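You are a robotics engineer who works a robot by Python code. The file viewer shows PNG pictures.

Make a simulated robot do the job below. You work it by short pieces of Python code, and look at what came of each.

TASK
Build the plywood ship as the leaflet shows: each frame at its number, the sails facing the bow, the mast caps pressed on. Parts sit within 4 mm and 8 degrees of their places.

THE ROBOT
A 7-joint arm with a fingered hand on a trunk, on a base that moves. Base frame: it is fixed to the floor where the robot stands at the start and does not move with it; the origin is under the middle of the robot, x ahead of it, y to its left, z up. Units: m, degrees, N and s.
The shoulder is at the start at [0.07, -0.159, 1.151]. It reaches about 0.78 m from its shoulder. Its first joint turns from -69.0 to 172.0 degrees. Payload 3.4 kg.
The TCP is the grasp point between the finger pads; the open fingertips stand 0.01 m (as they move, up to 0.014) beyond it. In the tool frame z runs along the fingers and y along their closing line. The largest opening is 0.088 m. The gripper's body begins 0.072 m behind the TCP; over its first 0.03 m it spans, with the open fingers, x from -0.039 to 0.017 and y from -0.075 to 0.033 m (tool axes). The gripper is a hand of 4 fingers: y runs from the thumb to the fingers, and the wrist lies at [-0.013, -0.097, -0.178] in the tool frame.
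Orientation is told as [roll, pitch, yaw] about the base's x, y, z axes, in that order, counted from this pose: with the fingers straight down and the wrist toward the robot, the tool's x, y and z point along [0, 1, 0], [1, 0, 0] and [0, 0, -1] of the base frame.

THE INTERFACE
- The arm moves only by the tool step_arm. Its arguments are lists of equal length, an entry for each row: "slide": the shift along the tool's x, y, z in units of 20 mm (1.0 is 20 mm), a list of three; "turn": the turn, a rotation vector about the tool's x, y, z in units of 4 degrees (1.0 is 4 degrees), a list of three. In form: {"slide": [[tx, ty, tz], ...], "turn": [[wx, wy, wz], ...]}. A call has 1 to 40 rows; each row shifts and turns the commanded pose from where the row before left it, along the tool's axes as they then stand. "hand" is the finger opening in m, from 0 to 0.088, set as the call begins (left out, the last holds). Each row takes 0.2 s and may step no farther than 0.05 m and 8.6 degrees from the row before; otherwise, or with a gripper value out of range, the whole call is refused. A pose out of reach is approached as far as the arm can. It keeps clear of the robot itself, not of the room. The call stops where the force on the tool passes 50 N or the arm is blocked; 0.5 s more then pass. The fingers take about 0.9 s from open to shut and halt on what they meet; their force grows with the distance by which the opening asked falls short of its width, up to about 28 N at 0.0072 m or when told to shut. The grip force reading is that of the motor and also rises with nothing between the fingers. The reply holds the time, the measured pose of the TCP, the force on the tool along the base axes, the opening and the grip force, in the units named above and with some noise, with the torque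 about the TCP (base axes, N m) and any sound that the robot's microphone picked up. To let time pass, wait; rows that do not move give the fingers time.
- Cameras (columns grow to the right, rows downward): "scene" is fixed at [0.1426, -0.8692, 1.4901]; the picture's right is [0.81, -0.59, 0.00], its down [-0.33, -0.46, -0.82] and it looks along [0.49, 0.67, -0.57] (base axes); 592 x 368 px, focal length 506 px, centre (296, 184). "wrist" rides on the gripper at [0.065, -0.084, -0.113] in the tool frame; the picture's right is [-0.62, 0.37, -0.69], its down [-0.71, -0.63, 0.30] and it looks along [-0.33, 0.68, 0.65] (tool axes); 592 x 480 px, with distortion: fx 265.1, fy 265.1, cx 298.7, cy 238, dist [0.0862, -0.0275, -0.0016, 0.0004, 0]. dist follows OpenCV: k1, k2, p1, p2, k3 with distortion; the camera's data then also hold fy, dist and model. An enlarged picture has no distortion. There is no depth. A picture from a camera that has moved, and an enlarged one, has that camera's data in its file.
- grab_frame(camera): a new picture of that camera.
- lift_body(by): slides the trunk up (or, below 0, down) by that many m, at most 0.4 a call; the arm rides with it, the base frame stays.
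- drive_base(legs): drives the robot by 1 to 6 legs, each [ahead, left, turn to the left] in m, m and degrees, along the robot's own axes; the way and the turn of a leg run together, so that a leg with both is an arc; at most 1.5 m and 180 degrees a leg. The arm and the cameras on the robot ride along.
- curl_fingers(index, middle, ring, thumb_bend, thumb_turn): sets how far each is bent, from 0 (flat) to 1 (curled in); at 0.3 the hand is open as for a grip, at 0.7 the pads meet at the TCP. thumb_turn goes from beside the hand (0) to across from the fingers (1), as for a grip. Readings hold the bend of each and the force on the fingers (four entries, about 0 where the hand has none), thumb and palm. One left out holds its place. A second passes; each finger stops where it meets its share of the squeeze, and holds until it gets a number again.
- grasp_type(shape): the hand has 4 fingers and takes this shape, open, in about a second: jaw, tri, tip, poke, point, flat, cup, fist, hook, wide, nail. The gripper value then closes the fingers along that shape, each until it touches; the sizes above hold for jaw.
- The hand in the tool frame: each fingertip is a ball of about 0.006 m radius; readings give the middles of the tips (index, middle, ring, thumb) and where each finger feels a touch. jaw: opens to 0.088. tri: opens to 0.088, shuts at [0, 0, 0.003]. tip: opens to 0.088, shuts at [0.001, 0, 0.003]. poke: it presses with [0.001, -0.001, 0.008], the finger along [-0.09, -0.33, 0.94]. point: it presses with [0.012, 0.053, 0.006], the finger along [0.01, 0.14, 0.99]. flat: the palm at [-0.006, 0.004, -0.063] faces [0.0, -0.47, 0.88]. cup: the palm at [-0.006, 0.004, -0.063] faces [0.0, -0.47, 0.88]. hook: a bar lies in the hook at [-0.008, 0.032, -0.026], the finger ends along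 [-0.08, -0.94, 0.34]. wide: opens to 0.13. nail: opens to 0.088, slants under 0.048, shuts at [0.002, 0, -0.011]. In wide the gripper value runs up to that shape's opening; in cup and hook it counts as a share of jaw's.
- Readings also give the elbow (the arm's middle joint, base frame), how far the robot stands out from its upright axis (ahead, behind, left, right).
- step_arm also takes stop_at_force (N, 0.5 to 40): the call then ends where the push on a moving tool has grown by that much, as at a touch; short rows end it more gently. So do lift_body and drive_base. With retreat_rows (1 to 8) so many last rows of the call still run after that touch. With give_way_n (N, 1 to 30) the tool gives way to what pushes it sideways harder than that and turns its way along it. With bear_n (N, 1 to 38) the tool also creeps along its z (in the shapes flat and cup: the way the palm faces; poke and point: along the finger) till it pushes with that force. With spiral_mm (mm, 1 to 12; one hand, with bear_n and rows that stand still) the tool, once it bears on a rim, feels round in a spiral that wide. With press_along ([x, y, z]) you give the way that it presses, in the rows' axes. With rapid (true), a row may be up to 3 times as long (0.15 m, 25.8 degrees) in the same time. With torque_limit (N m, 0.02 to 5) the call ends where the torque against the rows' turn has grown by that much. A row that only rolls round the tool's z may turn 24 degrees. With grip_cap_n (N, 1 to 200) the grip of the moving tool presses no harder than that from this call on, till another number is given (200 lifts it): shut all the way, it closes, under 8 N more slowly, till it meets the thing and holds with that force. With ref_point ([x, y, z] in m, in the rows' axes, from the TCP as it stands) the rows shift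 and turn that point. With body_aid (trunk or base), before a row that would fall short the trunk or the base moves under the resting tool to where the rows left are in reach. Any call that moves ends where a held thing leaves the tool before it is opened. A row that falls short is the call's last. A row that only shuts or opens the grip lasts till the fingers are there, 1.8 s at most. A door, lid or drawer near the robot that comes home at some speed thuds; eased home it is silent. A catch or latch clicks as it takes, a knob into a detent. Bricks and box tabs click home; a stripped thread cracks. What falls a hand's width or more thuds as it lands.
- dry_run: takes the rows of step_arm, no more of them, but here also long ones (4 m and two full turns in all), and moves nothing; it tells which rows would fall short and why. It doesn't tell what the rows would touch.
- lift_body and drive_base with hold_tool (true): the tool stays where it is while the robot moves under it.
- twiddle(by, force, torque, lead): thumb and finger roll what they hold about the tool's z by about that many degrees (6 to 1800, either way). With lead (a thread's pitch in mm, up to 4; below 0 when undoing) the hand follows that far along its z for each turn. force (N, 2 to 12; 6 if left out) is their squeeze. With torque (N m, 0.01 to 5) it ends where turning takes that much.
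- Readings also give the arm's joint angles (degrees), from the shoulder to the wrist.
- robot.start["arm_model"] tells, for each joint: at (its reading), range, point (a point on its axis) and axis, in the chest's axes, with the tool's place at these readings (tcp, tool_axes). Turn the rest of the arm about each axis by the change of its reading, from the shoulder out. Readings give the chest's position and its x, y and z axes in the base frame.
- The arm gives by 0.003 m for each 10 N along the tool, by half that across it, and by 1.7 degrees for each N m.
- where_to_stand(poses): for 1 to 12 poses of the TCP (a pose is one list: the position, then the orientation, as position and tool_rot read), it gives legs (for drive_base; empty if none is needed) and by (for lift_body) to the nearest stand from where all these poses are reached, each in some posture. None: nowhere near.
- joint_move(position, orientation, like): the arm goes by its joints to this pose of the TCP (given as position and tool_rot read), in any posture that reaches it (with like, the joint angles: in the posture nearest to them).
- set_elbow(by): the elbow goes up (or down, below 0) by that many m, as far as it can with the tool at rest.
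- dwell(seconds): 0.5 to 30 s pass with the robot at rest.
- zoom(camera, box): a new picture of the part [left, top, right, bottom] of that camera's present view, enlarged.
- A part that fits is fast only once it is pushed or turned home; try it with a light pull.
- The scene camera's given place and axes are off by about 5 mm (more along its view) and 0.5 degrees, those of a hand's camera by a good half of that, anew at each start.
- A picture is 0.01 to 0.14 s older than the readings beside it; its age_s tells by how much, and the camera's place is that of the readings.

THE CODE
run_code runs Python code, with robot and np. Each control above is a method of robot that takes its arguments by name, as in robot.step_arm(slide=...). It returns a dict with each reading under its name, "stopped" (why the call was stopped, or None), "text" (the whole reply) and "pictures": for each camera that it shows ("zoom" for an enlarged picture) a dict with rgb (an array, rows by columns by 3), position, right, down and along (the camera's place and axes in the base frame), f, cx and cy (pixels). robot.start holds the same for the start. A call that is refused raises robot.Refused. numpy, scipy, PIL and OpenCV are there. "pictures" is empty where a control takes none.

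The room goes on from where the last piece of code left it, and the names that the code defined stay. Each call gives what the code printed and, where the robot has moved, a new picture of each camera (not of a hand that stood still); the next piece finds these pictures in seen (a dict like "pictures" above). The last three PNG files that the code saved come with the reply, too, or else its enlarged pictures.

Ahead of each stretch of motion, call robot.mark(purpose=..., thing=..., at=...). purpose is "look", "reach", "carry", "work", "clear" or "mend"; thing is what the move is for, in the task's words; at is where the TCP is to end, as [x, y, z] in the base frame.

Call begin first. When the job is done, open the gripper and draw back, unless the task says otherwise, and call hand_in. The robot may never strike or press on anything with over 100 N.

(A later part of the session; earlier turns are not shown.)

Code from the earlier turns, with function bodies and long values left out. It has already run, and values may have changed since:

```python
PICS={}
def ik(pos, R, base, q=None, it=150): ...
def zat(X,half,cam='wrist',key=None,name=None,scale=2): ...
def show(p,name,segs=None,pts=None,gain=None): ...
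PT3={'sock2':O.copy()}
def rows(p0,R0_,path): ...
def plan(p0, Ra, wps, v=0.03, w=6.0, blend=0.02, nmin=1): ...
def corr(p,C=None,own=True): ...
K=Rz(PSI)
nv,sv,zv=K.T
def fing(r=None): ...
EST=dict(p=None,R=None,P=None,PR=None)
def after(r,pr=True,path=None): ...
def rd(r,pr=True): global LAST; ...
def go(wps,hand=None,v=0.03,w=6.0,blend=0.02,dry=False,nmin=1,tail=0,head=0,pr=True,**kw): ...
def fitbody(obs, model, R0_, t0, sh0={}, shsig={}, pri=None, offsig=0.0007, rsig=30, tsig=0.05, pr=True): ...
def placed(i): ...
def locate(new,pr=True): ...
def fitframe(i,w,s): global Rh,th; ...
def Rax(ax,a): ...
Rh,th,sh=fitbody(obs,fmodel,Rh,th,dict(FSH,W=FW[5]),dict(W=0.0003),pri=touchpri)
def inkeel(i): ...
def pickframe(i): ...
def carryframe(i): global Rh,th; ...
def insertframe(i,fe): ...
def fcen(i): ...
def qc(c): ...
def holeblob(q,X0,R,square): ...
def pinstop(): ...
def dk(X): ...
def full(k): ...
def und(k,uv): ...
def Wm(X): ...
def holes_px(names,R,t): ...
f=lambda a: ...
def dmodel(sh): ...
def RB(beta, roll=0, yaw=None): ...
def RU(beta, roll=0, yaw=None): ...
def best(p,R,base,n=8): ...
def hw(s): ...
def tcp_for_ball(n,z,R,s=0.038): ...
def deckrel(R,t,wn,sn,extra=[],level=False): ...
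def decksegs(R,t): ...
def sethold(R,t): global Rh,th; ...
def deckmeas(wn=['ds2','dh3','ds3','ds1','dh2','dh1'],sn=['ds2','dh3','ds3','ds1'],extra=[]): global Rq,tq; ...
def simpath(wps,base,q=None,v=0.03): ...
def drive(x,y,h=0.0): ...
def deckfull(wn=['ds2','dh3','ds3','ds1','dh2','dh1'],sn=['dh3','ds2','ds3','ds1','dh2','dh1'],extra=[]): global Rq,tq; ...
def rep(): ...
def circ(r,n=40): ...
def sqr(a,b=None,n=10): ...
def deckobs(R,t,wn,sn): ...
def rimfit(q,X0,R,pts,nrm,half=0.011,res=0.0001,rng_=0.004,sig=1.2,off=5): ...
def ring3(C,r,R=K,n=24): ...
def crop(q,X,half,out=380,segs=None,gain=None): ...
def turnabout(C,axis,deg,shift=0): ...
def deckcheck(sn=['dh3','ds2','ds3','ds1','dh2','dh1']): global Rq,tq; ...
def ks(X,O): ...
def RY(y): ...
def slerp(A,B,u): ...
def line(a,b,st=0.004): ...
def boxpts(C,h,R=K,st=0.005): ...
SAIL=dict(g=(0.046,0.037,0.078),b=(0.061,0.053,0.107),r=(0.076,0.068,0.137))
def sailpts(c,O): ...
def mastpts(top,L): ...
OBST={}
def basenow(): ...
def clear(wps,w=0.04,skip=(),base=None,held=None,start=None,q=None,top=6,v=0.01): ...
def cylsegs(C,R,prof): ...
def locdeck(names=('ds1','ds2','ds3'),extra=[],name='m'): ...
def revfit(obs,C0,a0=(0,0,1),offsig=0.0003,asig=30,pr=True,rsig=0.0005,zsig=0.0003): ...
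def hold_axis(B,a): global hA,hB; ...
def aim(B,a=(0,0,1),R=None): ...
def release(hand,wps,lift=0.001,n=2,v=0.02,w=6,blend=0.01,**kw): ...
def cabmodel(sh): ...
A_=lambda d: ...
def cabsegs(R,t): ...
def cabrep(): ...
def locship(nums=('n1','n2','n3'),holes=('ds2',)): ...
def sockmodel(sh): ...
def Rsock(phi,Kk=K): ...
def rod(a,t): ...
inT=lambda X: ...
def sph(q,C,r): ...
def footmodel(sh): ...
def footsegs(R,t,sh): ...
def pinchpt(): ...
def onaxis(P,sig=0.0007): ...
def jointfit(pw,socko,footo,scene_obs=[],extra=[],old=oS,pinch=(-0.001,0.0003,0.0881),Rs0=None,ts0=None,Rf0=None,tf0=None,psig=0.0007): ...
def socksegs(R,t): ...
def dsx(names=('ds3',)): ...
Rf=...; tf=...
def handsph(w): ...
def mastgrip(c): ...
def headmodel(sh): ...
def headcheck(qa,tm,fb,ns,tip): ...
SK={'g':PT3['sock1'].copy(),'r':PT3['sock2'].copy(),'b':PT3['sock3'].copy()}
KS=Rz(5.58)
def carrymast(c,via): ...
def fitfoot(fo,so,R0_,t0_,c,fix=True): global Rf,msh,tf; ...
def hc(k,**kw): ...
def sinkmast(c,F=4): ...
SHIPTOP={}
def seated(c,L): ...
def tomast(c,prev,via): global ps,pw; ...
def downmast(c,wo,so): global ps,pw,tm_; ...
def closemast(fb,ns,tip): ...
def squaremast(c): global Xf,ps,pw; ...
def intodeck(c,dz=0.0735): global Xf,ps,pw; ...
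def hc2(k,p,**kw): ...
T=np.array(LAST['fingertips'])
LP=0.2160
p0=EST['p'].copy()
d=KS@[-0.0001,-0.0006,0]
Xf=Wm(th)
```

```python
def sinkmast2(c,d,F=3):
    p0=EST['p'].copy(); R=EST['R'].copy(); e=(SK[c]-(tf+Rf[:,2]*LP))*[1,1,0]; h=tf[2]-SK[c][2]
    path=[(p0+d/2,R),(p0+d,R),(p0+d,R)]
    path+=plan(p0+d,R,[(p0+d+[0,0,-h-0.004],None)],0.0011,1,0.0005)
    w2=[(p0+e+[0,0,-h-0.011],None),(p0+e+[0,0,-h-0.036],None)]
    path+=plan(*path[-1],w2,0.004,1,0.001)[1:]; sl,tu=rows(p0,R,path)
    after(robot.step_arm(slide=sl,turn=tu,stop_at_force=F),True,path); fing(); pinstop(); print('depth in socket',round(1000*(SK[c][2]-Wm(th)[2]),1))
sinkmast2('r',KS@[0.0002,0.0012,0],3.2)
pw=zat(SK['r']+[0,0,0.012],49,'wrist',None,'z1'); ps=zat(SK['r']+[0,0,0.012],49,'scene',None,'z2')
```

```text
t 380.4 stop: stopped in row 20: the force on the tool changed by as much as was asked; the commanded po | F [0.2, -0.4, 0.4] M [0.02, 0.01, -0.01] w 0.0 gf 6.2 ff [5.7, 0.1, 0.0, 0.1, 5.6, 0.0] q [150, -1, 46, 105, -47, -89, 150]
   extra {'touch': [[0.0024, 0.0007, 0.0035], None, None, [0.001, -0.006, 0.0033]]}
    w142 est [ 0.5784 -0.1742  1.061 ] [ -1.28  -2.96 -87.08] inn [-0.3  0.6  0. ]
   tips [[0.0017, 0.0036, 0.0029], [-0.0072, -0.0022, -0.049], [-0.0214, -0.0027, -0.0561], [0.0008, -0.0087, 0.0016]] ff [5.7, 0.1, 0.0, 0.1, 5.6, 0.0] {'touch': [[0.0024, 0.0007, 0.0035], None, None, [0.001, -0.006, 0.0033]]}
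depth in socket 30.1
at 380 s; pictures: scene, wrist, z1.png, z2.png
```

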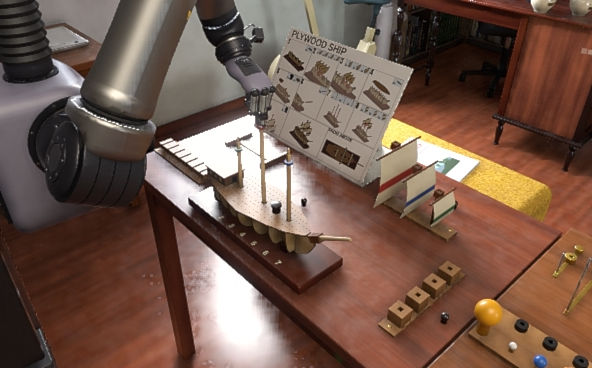

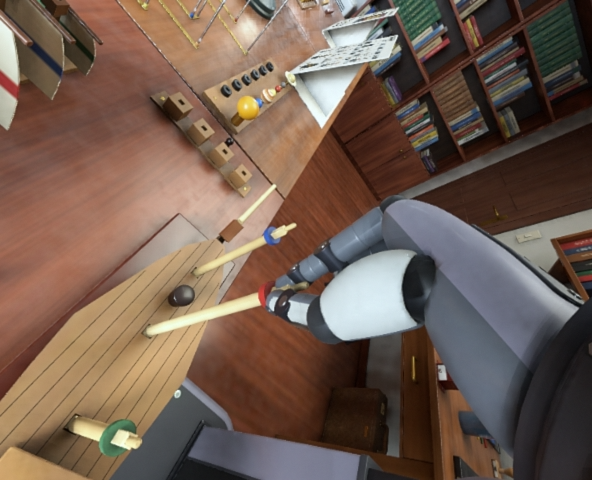

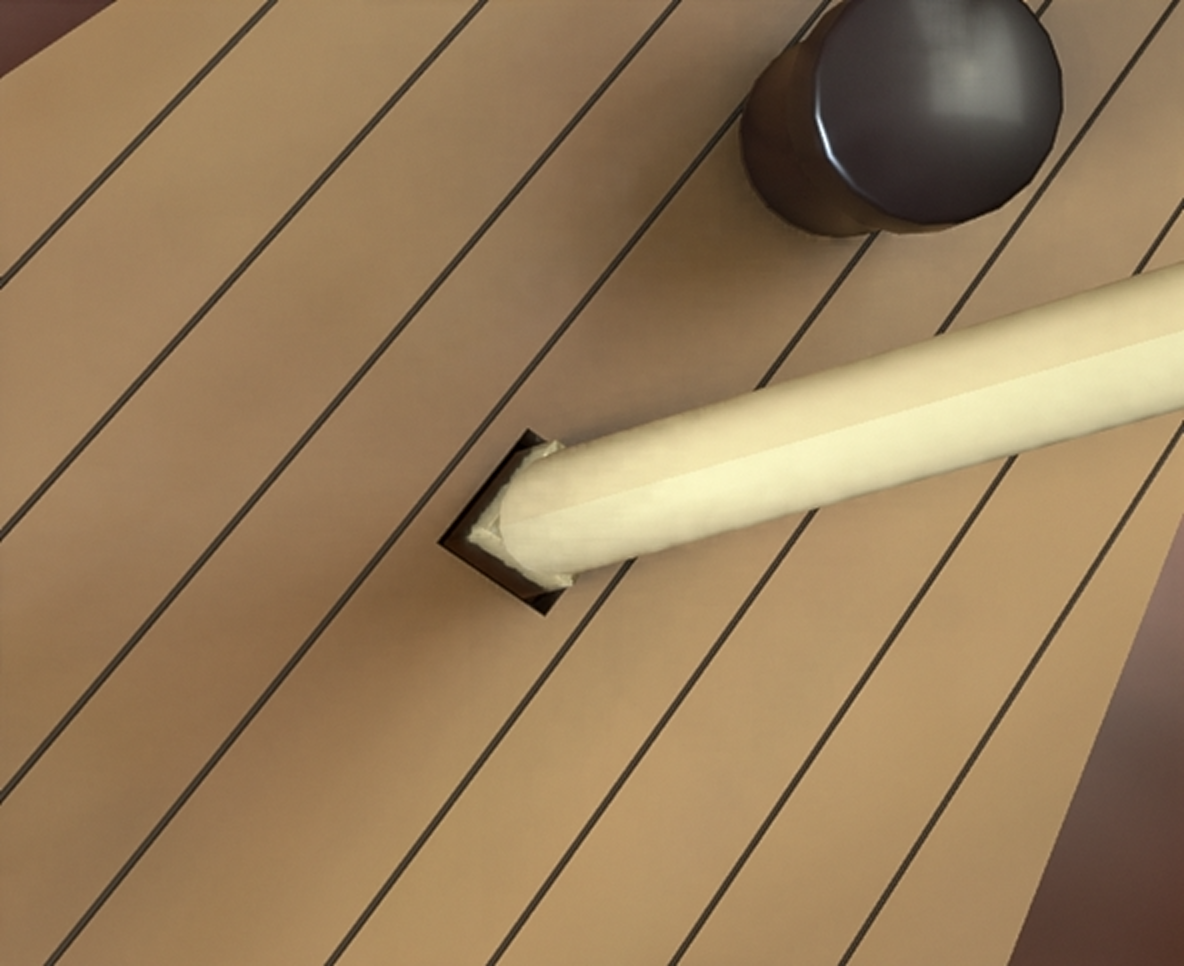

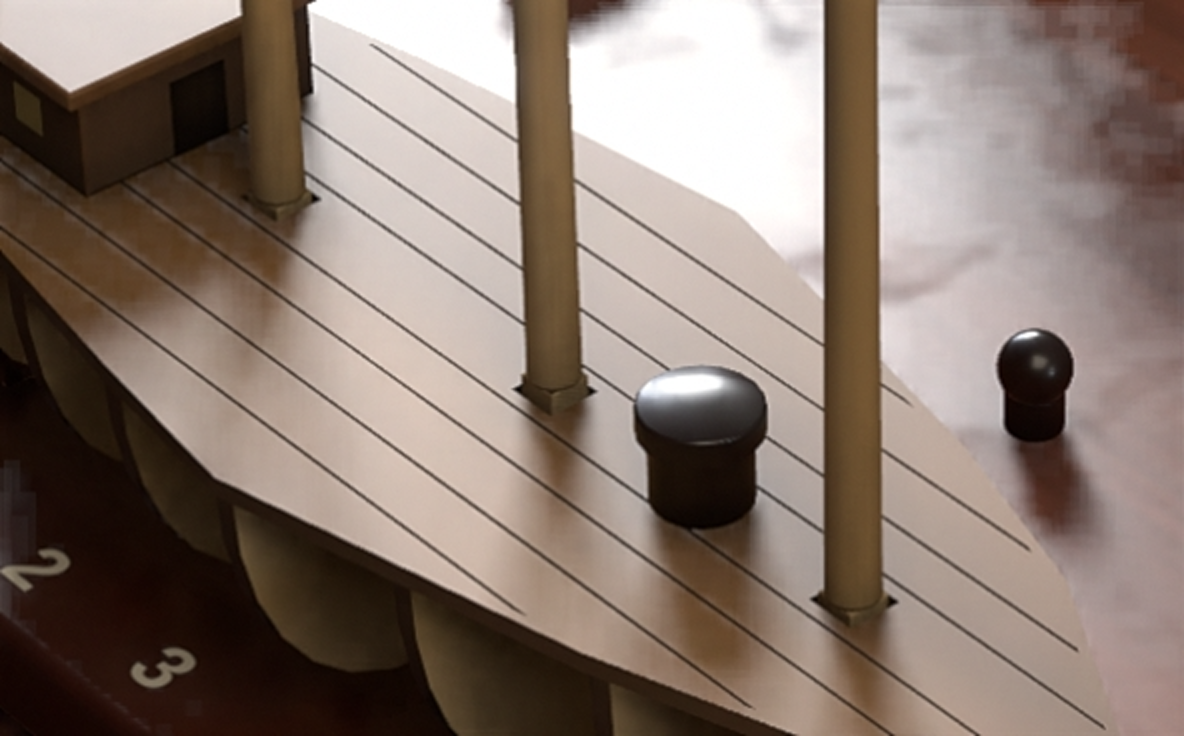

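```python
seated('r',1.0211-0.787)
print(basenow(), [ (j['range']) for j in robot.start['arm_model']['joints']] if 'joints' in robot.start['arm_model'] else robot.start['arm_model'])
print({k:LAST[k] for k in LAST if k not in('pictures','text')})
print(SAIL, SHIPTOP, list(OBST))
```

```text
[ 0.5796 -0.1717  1.0758]
(0.1866, -0.1402, -0.3, 1.1517) {'at': [164.13, 11.61, -72.5, 125.64, -110.68, 50.64, 56.07], 'range': [[-66.0, 170.0], [-23.0, 147.0], [-147.0, 147.0], [2.0, 144.0], [-164.0, 164.0], [-115.0, 115.0], [-172.0, 172.0]], 'point': [[0.0701, -0.0904, 0.0004], [0.0701, -0.1571, 0.0005], [0.0926, -0.1738, 0.0796], [0.1518, -0.2397, 0.2565], [0.1653, -0.32, 0.2025], [0.1726, -0.4478, 0.0504], [0.2056, -0.4479, 0.0065]], 'axis': [[0.0, -1.0, 0.0015], [0.9619, -0.0004, -0.2735], [0.2679, -0.1999, 0.9425], [0.9339, 0.2943, -0.2031], [0.0363, -0.6431, -0.765], [0.6627, -0.5575, 0.5001], [0.6014, -0.0018, -0.7989]], 'slides': [False, False, False, False, False, False, False], 'tcp': [0.2694, -0.4356, -0.1275], 'tool_axes': [[0.0004, 1.0, -0.0019], [1.0, -0.0004, -0.0005], [-0.0005, -0.0019, -1.0]]}
{'stopped': "stopped in row 20: the force on the tool changed by as much as was asked; the commanded pose now lies on the row's line, as far along as the tool got", 't': 380.4, 'position': [0.5778, -0.1735, 1.0615], 'tool_rot': [-1.4, -3.0, -87.0], 'contact_force': [0.2, -0.4, 0.4], 'moment': [0.02, 0.01, -0.01], 'gripper_width': 0.0, 'grasp_force': 6.2, 'shape': 'tip', 'bend': [0.68, 1.0, 1.0, 0.68, 1.0], 'finger forces': [5.7, 0.1, 0.0, 0.1, 5.6, 0.0], 'fingertips': [[0.0017, 0.0036, 0.0029], [-0.0072, -0.0022, -0.049], [-0.0214, -0.0027, -0.0561], [0.0008, -0.0087, 0.0016]], 'touch': [[0.0024, 0.0007, 0.0035], None, None, [0.001, -0.006, 0.0033]], 'joint angles': [149.7, -1.1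, 45.5, 105.4, -46.8, -89.1, 150.5], 'elbow': [0.4159, -0.2738, 1.3827], "joints allow a turn about the tool's z of": [50.0, -330.0], 'trunk travel left (down, up)': [-0.775, 0.065], 'robot x, y, heading': [0.1866, -0.1402, -0.3], 'stands out': [0.472, 0.252, 0.262, 0.263], 'chest position': [0.1875, -0.1386, 1.1517], 'chest axes': [[1.0, -0.006, -0.0004], [0.006, 1.0, 0.0004], [0.0004, -0.0004, 1.0]], 'stopped in row 20': "the force on the tool changed by as much as was asked; the commanded pose now lies on the row's line, as far along as the tool got"}
{'g': (0.046, 0.037, 0.078), 'b': (0.061, 0.053, 0.107), 'r': (0.076, 0.068, 0.137)} {'g': array([ 0.5721, -0.0959,  0.9958]), 'b': array([ 0.5869, -0.2474,  1.0358]), 'r': array([ 0.5796, -0.1717,  1.0758])} ['gsail', 'gpost', 'bsail', 'bpost', 'rsail', 'rpost', 'holder', 'leaf', 'hull', 'board', 'capstan', 'cabin', 'table', 'bowsprit', 'shipg', 'shipb', 'shipr']
at 380 s; pictures: none, as the robot has not moved
```

```python
RS=RY(5.7)
BL={c:PT3[c+'block']-0.0013*sv for c in 'grb'}
qn=np.array(LAST['joint angles'])
for bx,by,tz in[(0.1866,-0.1402,1.152),(0.1866,-0.1402,1.11),(0.1866,-0.1402,1.07),(0.1866,-0.1402,1.03),(0.1866,-0.1402,0.99)]:
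    print('base',bx,by,tz); q=qn.copy()
    for nm,p in [('pick '+c,BL[c]-[0,0,0.002]) for c in 'rbg']+[('place '+c,SHIPTOP[c]-[0,0,0.016]) for c in 'grb']+[('over b',SHIPTOP['b']+[0,0,0.015])]:
        q,e,m,el=ik(p,RS,(bx,by,-0.3,tz),q); wr=p+RS@[-0.013,-0.097,-0.178]
        print('  ',nm,q.round(0),round(e,4),round(m),el.round(3),round(np.linalg.norm(wr-[bx+0.07,by-0.159,tz]),3))
```

```text
base 0.1866 -0.1402 1.152
   pick r [105.  16.  46.  54. -73. -35.  32.] 0.0 39 [ 0.526 -0.355  1.204] 0.535
   pick b [101.  20.  44.  49. -65. -32.  20.] 0.0 43 [ 0.524 -0.376  1.182] 0.543
   pick g [ 93.  23.  47.  38. -54. -31.   1.] 0.0 36 [ 0.522 -0.388  1.145] 0.559
   place g [127.  20.  61. 132.  68.  65. -68.] 0.0 12 [ 0.48  -0.371  1.306] 0.285
   place r [128.  46.  73. 137.  79.  75. -93.] 0.0 7 [ 0.43  -0.479  1.278] 0.265
   place b [ 122.   65.   68.  142.   68.   72. -105.] 0.0 2 [ 0.381 -0.54   1.22 ] 0.241
   over b [ 125.   65.   73.  140.   75.   75. -108.] 0.0 4 [ 0.377 -0.54   1.227] 0.249
base 0.1866 -0.1402 1.11
   pick r [109.  17.  49.  54. -72. -40.  30.] 0.0 40 [ 0.521 -0.359  1.18 ] 0.534
   pick b [105.  21.  46.  51. -65. -36.  19.] 0.0 44 [ 0.519 -0.382  1.161] 0.54
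   pick g [ 99.  25.  47.  42. -56. -34.   4.] 0.0 40 [ 0.518 -0.397  1.131] 0.553
   place g [ 128.   25.   69.  131. -105.  -70.  104.] 0.0 13 [ 0.471 -0.391  1.265] 0.289
   place r [133.  46.  77. 133. -93. -77.  82.] 0.0 11 [ 0.418 -0.479  1.251] 0.281
   place b [ 126.   65.   73.  139. -102.  -76.   71.] 0.0 5 [ 0.376 -0.539  1.189] 0.253
   over b [129.  64.  77. 137. -96. -78.  68.] 0.0 7 [ 0.374 -0.537  1.199] 0.265
base 0.1866 -0.1402 1.07
   pick r [111.  17.  51.  53. -70. -45.  28.] 0.0 40 [ 0.517 -0.36   1.154] 0.536
   pick b [109.  22.  48.  51. -65. -41.  18.] 0.0 45 [ 0.514 -0.385  1.138] 0.54
   pick g [103.  26.  48.  44. -57. -38.   5.] 0.0 42 [ 0.514 -0.402  1.112] 0.55
   place g [131.  27.  73. 129. -97. -72.  98.] 0.0 15 [ 0.458 -0.4    1.237] 0.298
   place r [136.  45.  80. 128. -87. -80.  77.] 0.0 16 [ 0.41  -0.477  1.222] 0.302
   place b [130.  64.  78. 136. -95. -79.  67.] 0.0 8 [ 0.374 -0.536  1.162] 0.269
   over b [132.  62.  81. 132. -90. -82.  65.] 0.0 12 [ 0.373 -0.532  1.173] 0.285
base 0.1866 -0.1402 1.03
   pick r [114.  17.  54.  51. -69. -50.  25.] 0.0 40 [ 0.513 -0.357  1.127] 0.541
   pick b [112.  22.  51.  50. -65. -46.  16.] 0.0 45 [ 0.511 -0.384  1.112] 0.542
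   pick g [107.  26.  49.  44. -58. -43.   5.] 0.0 42 [ 0.51  -0.402  1.089] 0.551
   place g [134.  28.  77. 126. -91. -75.  92.] 0.0 18 [ 0.446 -0.406  1.207] 0.312
   place r [139.  44.  83. 123. -81. -83.  73.] 0.0 21 [ 0.403 -0.473  1.194] 0.326
   place b [133.  62.  81. 131. -88. -82.  64.] 0.0 13 [ 0.373 -0.531  1.136] 0.29
   over b [136.  60.  84. 126. -84. -85.  62.] 0.0 18 [ 0.372 -0.525  1.148] 0.309
base 0.1866 -0.1402 0.99
   pick r [116.  15.  56.  46. -66. -55.  21.] 0.0 38 [ 0.511 -0.349  1.097] 0.549
   pick b [114.  21.  53.  46. -63. -51.  14.] 0.0 44 [ 0.508 -0.379  1.084] 0.548
   pick g [110.  25.  50.  42. -57. -48.   3.] 0.0 40 [ 0.508 -0.399  1.064] 0.554
   place g [137.  29.  81. 121. -85. -78.  87.] 0.0 23 [ 0.436 -0.408  1.176] 0.331
   place r [142.  42.  85. 116. -77. -86.  68.] 0.0 28 [ 0.397 -0.465  1.167] 0.353
   place b [137.  59.  84. 125. -83. -86.  61.] 0.0 19 [ 0.372 -0.523  1.111] 0.315
   over b [139.  57.  85. 120. -79. -88.  58.] 0.0 24 [ 0.372 -0.516  1.124] 0.336
at 380 s; pictures: none, as the robot has not moved
```

```python
print([k for k in PICS if 'block' in k or 'sail' in k or 'cap' in k])
show(corr(PICS['w102_gblock']),'z1',[]); show(corr(PICS['w90_gblock']),'z2',[])
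ps=zat(BL['g']-[0,0,0.01],49,'scene','s_gblock','z3')
```

```text
['s0_sail', 'w29_cap1', 'w35_cap1', 's88_capstan', 's88_gsail', 's88_rsail', 'w90_gblock', 'w90_cap3', 'w99_cap3', 'w102_gblock', 'w102_bblock', 'w102_cap2', 'w102_cap3', 'w110_cap3']
at 380 s; pictures: z1.png, z2.png, z3.png
```

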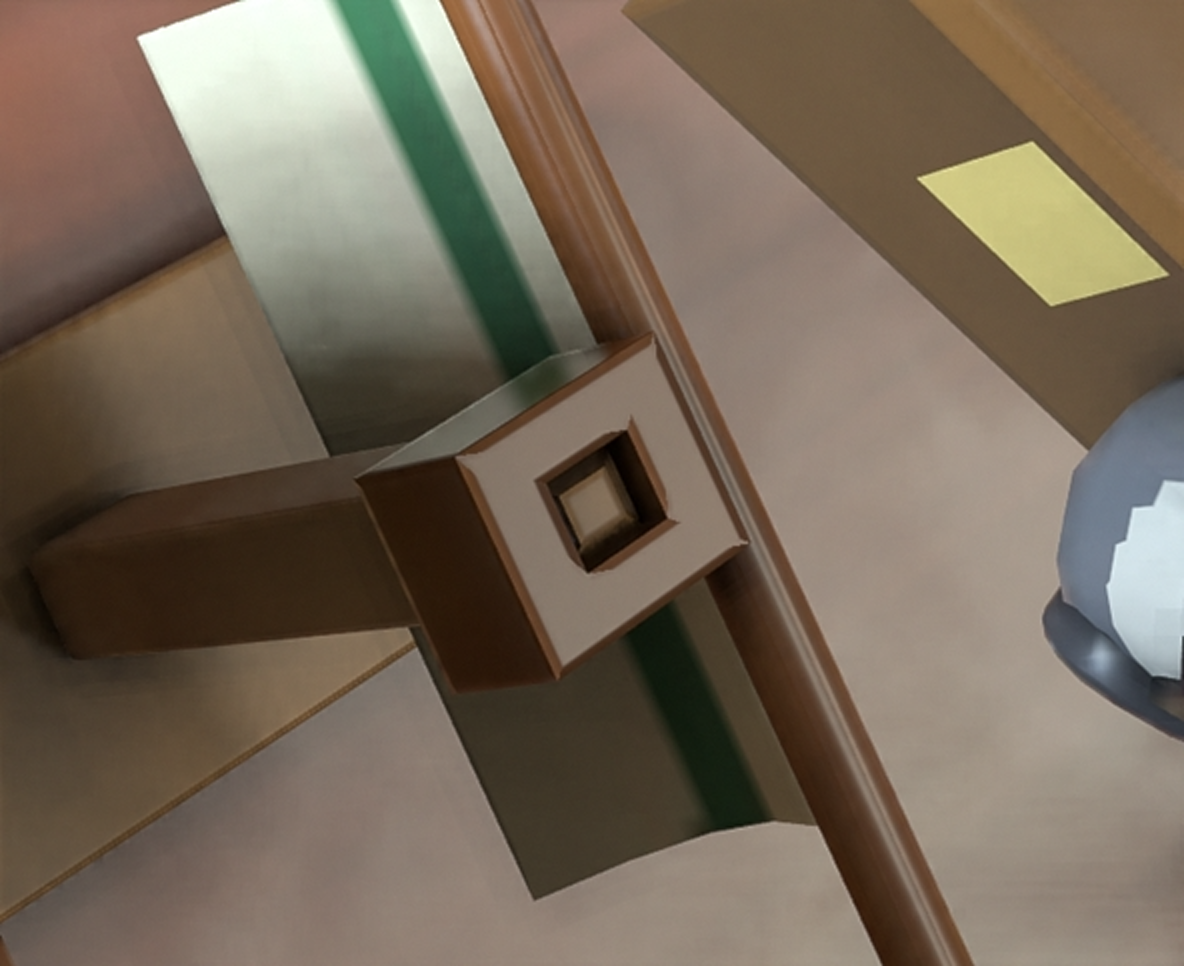

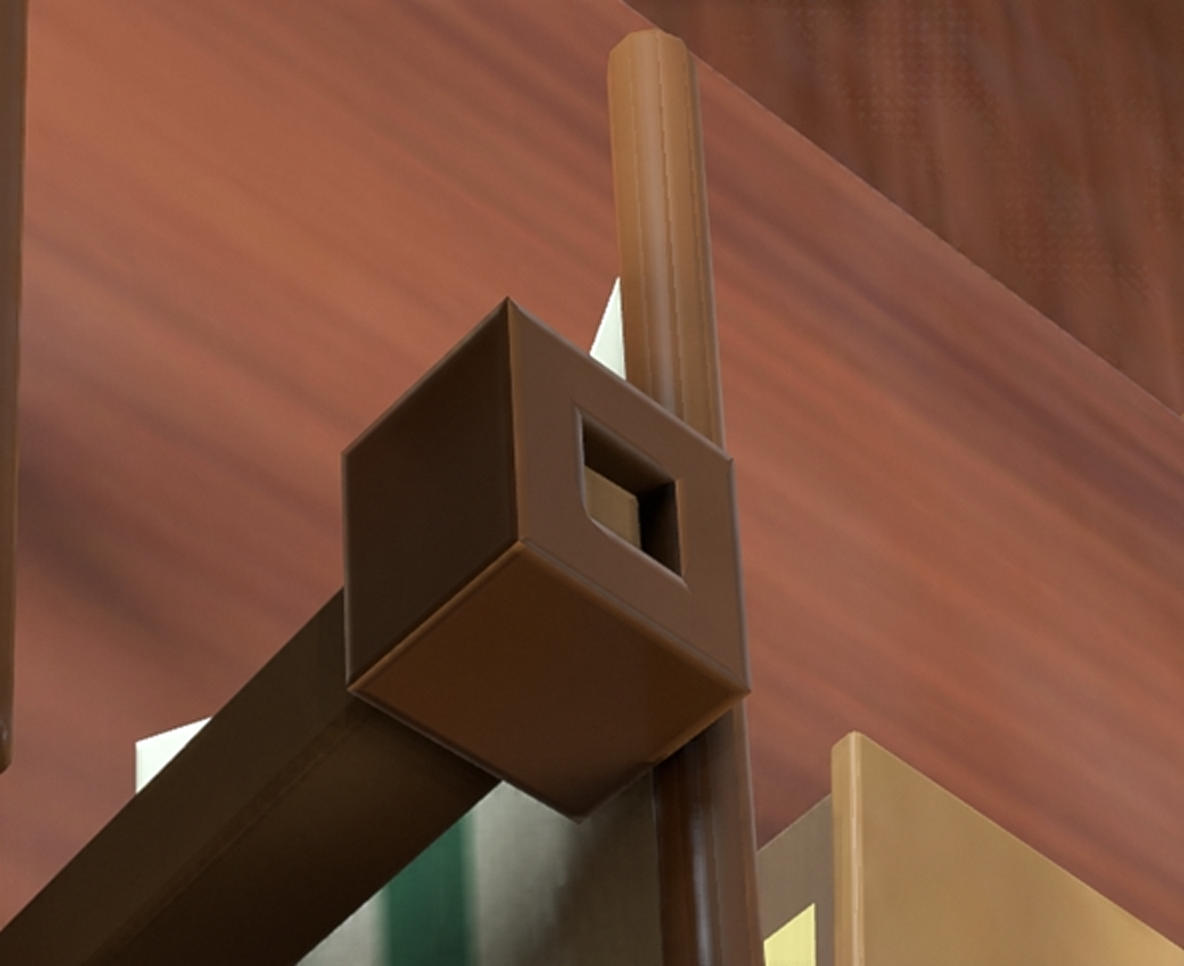

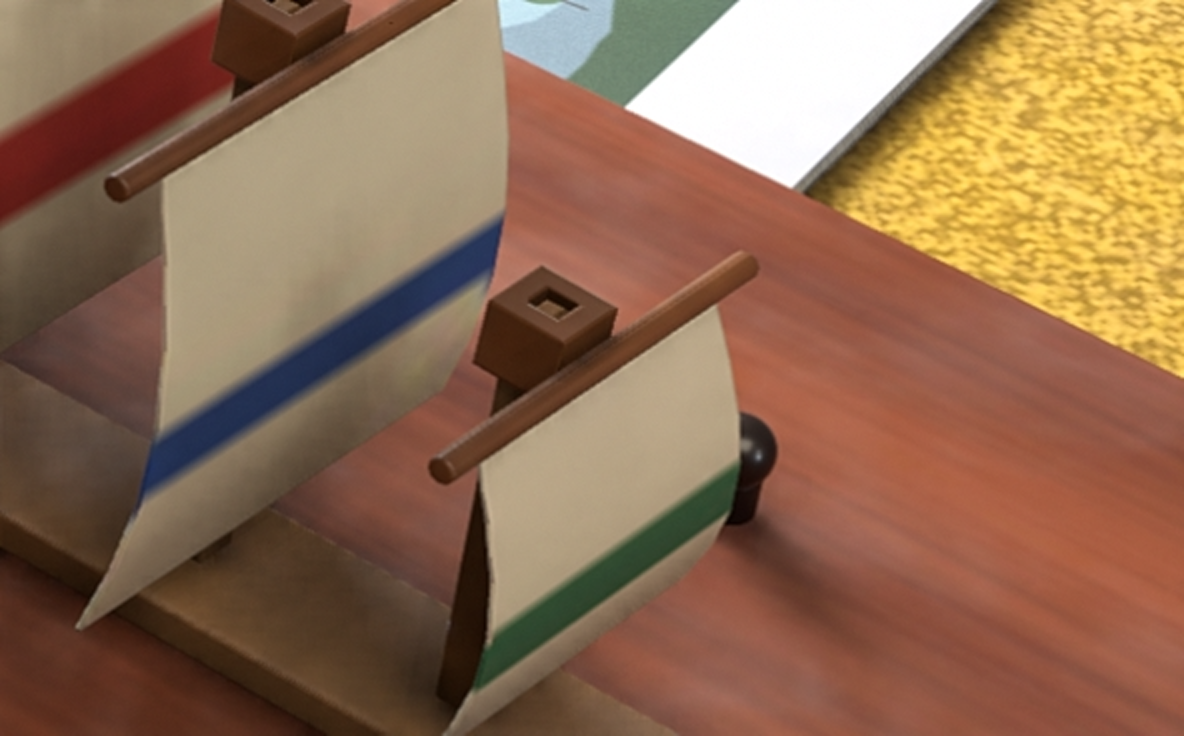

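```python
def sailmodel(sh):
    M={}
    for n1,x in(('n',-1),('f',1)):
        for n2,y in(('b',-1),('s',1)):
            M['T'+n1+n2]=np.array([x*sh['a'],y*sh['a'],0]); M['B'+n1+n2]=np.array([x*sh['a'],y*sh['a'],-sh['L']]); M['H'+n1+n2]=np.array([x*sh['h'],y*sh['h'],0])
        M['Y'+n1]=np.array([x*sh['yl'],-sh['ys'],-sh['yz']]); M['C'+n1]=np.array([x*sh['cw'],-sh['cs'],-sh['ch']])
    return M
SSH={c:dict(a=0.008,L=0.012,h=0.0032,yl=SAIL[c][0],ys=0.0115,yz=0.0075,cw=SAIL[c][1],cs=0.0115,ch=SAIL[c][2]) for c in 'grb'}
o90=A_(dict(Tfs=(509,297),Tns=(521,542),Tnb=(750,692),Tfb=(733,459),Bfs=(341,453),Bns=(347,686),Bnb=(580,823)))
o102=A_(dict(Tfs=(457,457),Tfb=(654,334),Tnb=(748,543),Tns=(558,678),Bfs=(355,480),Bns=(455,694),Bfb=(556,354),Cf=(137,39),Cn=(534,899)))
osc=A_(dict(Tns=(487,305),Tfs=(542,265),Tfb=(617,308),Tnb=(563,348),Bns=(472,361),Yn=(441,471),Yf=(746,263),Cn=(441,739)))
sig=dict(a=0.001,L=0.001,yl=0.003,ys=0.002,yz=0.002,cw=0.004,cs=0.006,ch=0.005)
for key,o in(('w90_gblock',o90),('w102_gblock',o102)):
    R_,t_,sh_=fitbody([(corr(PICS[key]),False,o),(corr(ps),True,osc)],sailmodel,K,BL['g'],SSH['g'],sig,offsig=0.001,pri=lambda R,t,sh:[R[0,2]/0.02,R[1,2]/0.02])
print(BL)
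```

```text
fit t [ 897.24 -357.53  877.08] sd [0.87 0.48 0.64] drot [ 3.   -0.04 -0.11] sd [0.34 0.34 0.25] off [-0.5 -0.3 -1. ] {'a': np.float64(7.97), 'L': np.float64(13.81), 'yl': np.float64(45.5), 'ys': np.float64(10.88), 'yz': np.float64(6.49), 'cw': np.float64(31.93), 'cs': np.float64(16.29), 'ch': np.float64(71.22)} rms 0.66 max 1.9
fit t [ 896.22 -358.05  878.96] sd [0.16 0.41 0.86] drot [ 2.75 -0.22  0.41] sd [0.47 0.15 0.15] off [-0.3 -0.9 -2. ] {'a': np.float64(7.91), 'L': np.float64(13.1), 'yl': np.float64(45.6), 'ys': np.float64(10.31), 'yz': np.float64(6.82), 'cw': np.float64(38.87), 'cs': np.float64(15.81), 'ch': np.float64(67.18)} rms 1.85 max 8.2
{'g': array([ 0.8958, -0.3585,  0.8771]), 'r': array([ 0.8845, -0.2358,  0.9398]), 'b': array([ 0.8908, -0.2965,  0.9098])}
at 380 s; pictures: none, as the robot has not moved
```

```python
for c in 'grb': SSH[c].update(L=0.0138,ys=0.0108,yz=0.0068)
BL['g']=np.array([0.8965,-0.3580,0.8775]); gS=np.array([0.001,-0.001,0.003])
def sailgrip(O,R=K): return O+R@[0,0.0005,-0.006]-RS@gS
pg=sailgrip(BL['g']); p0=EST['p'].copy(); R=EST['R'].copy()
wr=[(p0+[0,0,0.036],R)]
wps=[(np.array([0.63,-0.19,1.10]),slerp(R,RS,0.12)),(pg+[-0.02,0.012,0.115],slerp(R,RS,0.95)),(pg+[0,0,0.095],RS)]
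q=clear(wr+wps,0.028,skip=['table'])
b2=basenow()[:3]+(basenow()[3]-0.06,)
q=clear([(pg,RS)],0.028,skip=['table'],base=b2,start=(pg+[0,0,0.035],RS),q=q)
go(wr+wps,v=0.035,w=7,dry=True)
```

```text
ik err 0.0 margin 16 q [101.  27.  58.  43. -67. -43.   6.] | shipr 8 (thumb 0.00), shipb 53 (ind 0.00), bsail 73 (ind 0.98), shipg 80 (thumb 0.00), gsail 83 (ind 0.98), rsail 86 (thumb 0.74)
ik err 0.0 margin 40 q [ 98.  27.  55.  42. -65. -39.   6.] | gsail 1 (thumb 0.83), gpost 14 (thumb 0.83), bsail 32 (ind 0.83), rsail 52 (cam 0.83), bpost 59 (indD 0.67), rpost 101 (cam 0.83)
17 every row is in reach
at 380 s; pictures: scene, wrist
```

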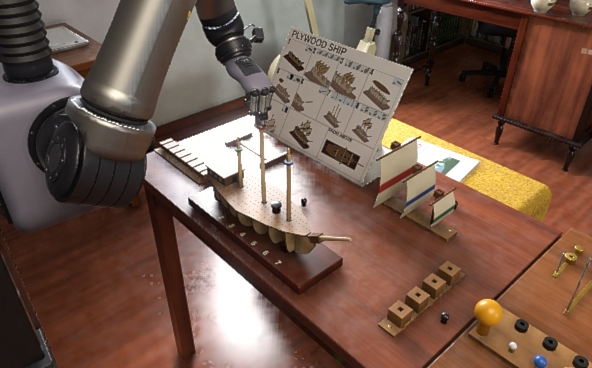

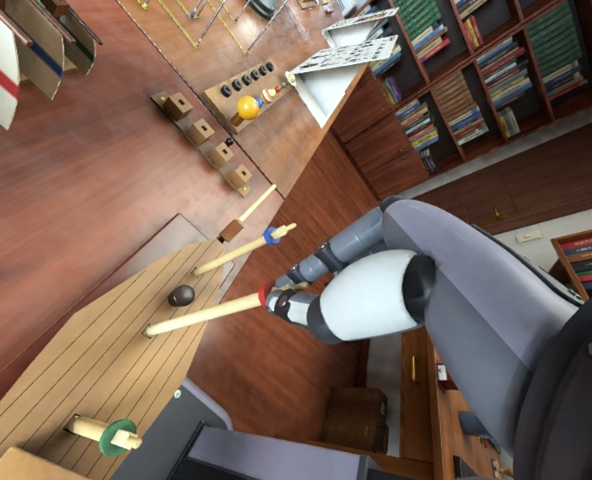

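```python
robot.mark(purpose='clear',thing='red mast',at=wr[0][0].round(4).tolist()); release(0.028,wr,lift=0,n=2,v=0.014); pinstop()
for c in 'grb': zat(SHIPTOP[c]-[0,0,0.012],49,'wrist','w_top'+c)
for c in 'grb': zat(SK[c],49,'wrist','w_hole'+c)
robot.mark(purpose='reach',thing='green sail',at=pg.round(4).tolist()); go(wps,v=0.035,w=7); print(LAST['chest position'],LAST['elbow'])
dz=(pg[2]+0.035)-EST['p'][2]
after(robot.lift_body(by=float(dz))); fing(); pinstop(); print(LAST['chest position'],LAST['elbow'])
pw=zat(BL['g']-[0,0,0.008],49,'wrist',None,'z1'); ps=zat(BL['g']-[0,0,0.02],49,'scene',None,'z2')
p=zat(SHIPTOP['r']-[0,0,0.09],95,'scene'); show(corr(p),'z3',[(SK[c]+[0,0,0.004],SHIPTOP[c]) for c in 'grb'])
```

```text
t 383.5 stop:  | F [0.4, 0.1, -0.3] M [-0.02, -0.01, 0.0] w 0.0286 gf 0.0 ff [0.0, 0.0, 0.1, 0.0, 0.1, 0.1] q [153, 0, 46, 103, -45, -93, 146]
    w143 est [ 0.5785 -0.1743  1.0969] [ -1.26  -2.98 -87.07] inn [ 0.4 -0.5 -0.3]
t 388.0 stop:  | F [0.7, -0.5, -0.6] M [0.0, 0.01, 0.05] w 0.0286 gf 0.0 ff [0.0, 0.1, 0.0, 0.1, 0.0, 0.0] q [103, 27, 54, 45, -64, -41, 7]
    w144 est [ 0.8977 -0.3586  0.97  ] [ 0.14 -0.21  5.55] inn [ 0.3 -0.4  0.8]
[0.1888, -0.1404, 1.1514] [0.5128, -0.4055, 1.1967]
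t 389.2 stop:  | F [-0.1, 0.2, 0.3] M [0.02, -0.02, 0.02] w 0.0286 gf 0.1 ff [0.0, 0.0, 0.1, 0.1, 0.0, 0.0] q [103, 28, 54, 45, -65, -41, 8]
    w145 est [ 0.8973 -0.3593  0.9098] [ 0.17 -0.31  5.5 ] inn [0. 0. 0.]
   tips [[0.0, 0.0206, 0.0031], [-0.008, -0.004, -0.0398], [-0.0211, -0.0061, -0.0465], [0.0005, -0.0218, 0.0027]] ff [0.0, 0.0, 0.1, 0.1, 0.0, 0.0] {}
[0.1881, -0.1385, 1.0912] [0.5071, -0.4094, 1.1339]
at 389 s; pictures: scene, wrist, z1.png, z2.png, z3.png
```

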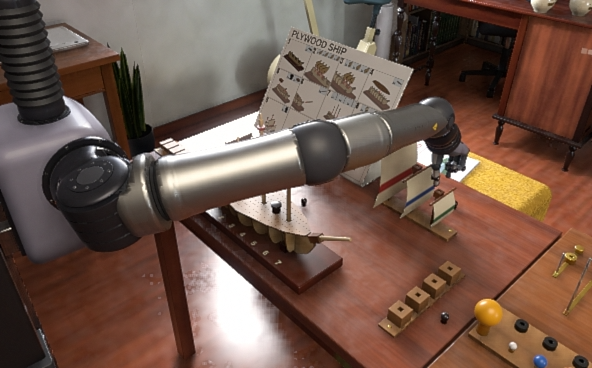

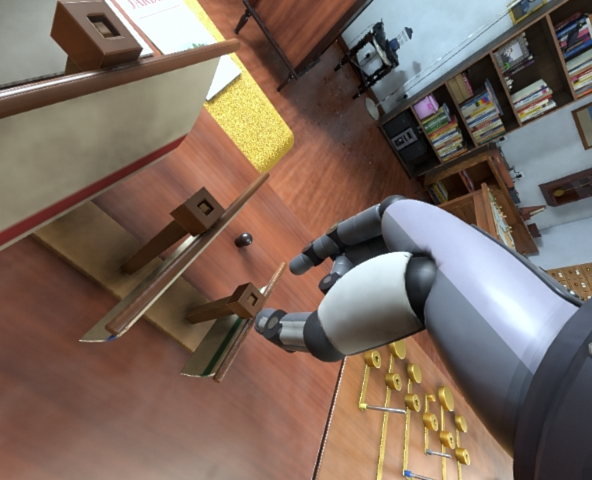

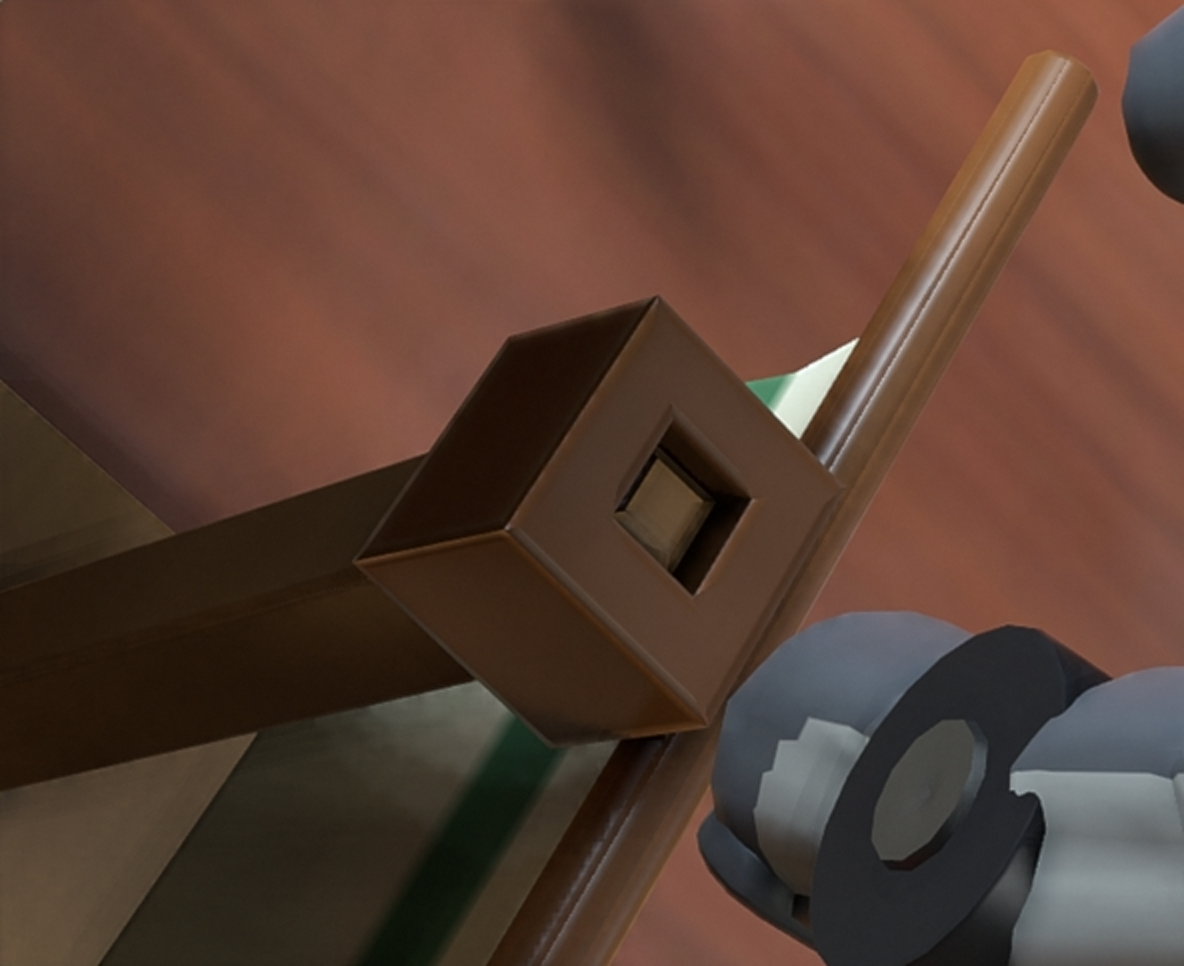

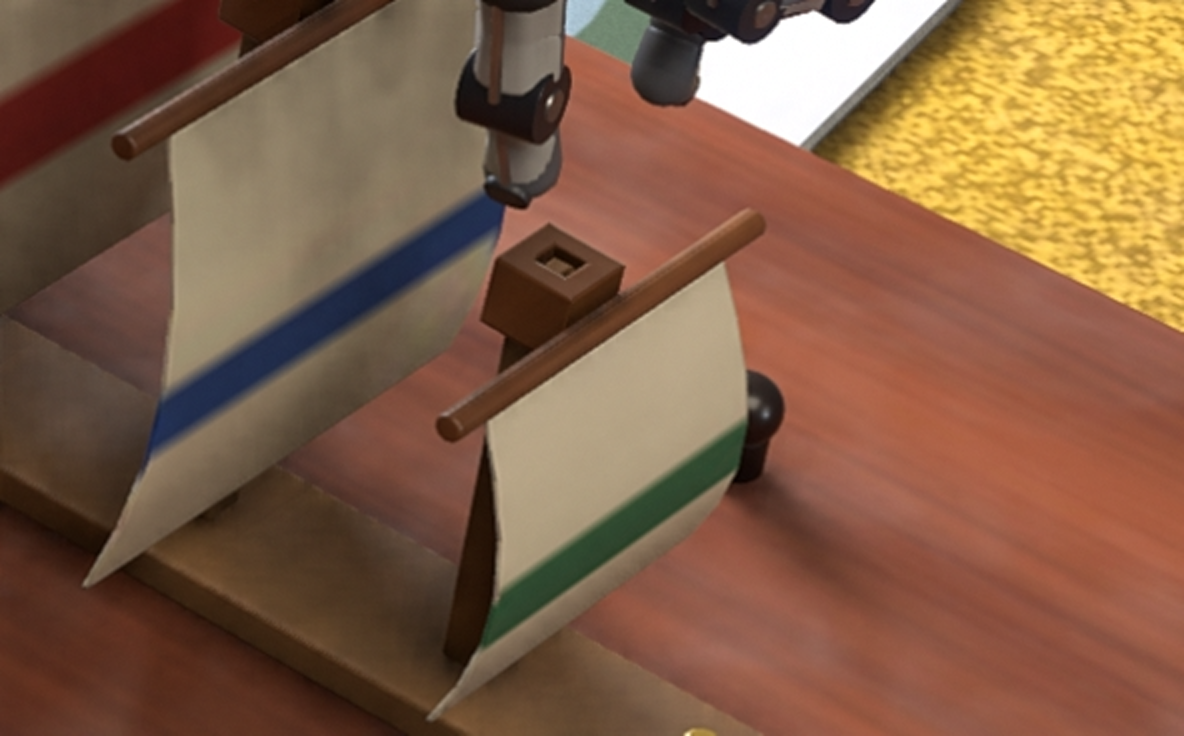

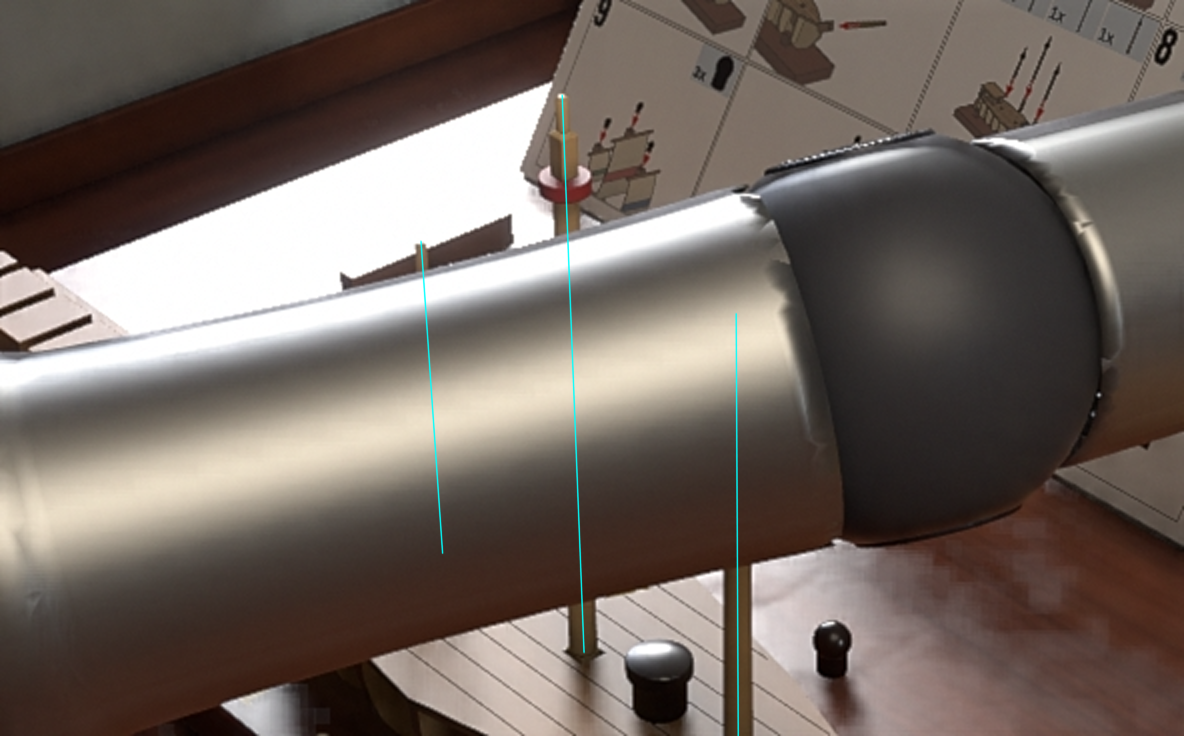

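```python
pw2=zat(BL['g']+K@[-0.04,-0.012,-0.035],49,'wrist',None,'z1')
zat(BL['b']-[0,0,0.005],49,'wrist','w145_bblock'); zat(BL['r']-[0,0,0.005],60,'wrist','w145_rblock'); zat(np.array([0.9897,-0.3412,0.79]),49,'wrist','w145_cap2')
show(PICS['w145_bblock'],'z2'); show(PICS['w145_rblock'],'z3')
```

```text
at 389 s; pictures: z1.png, z2.png, z3.png
```

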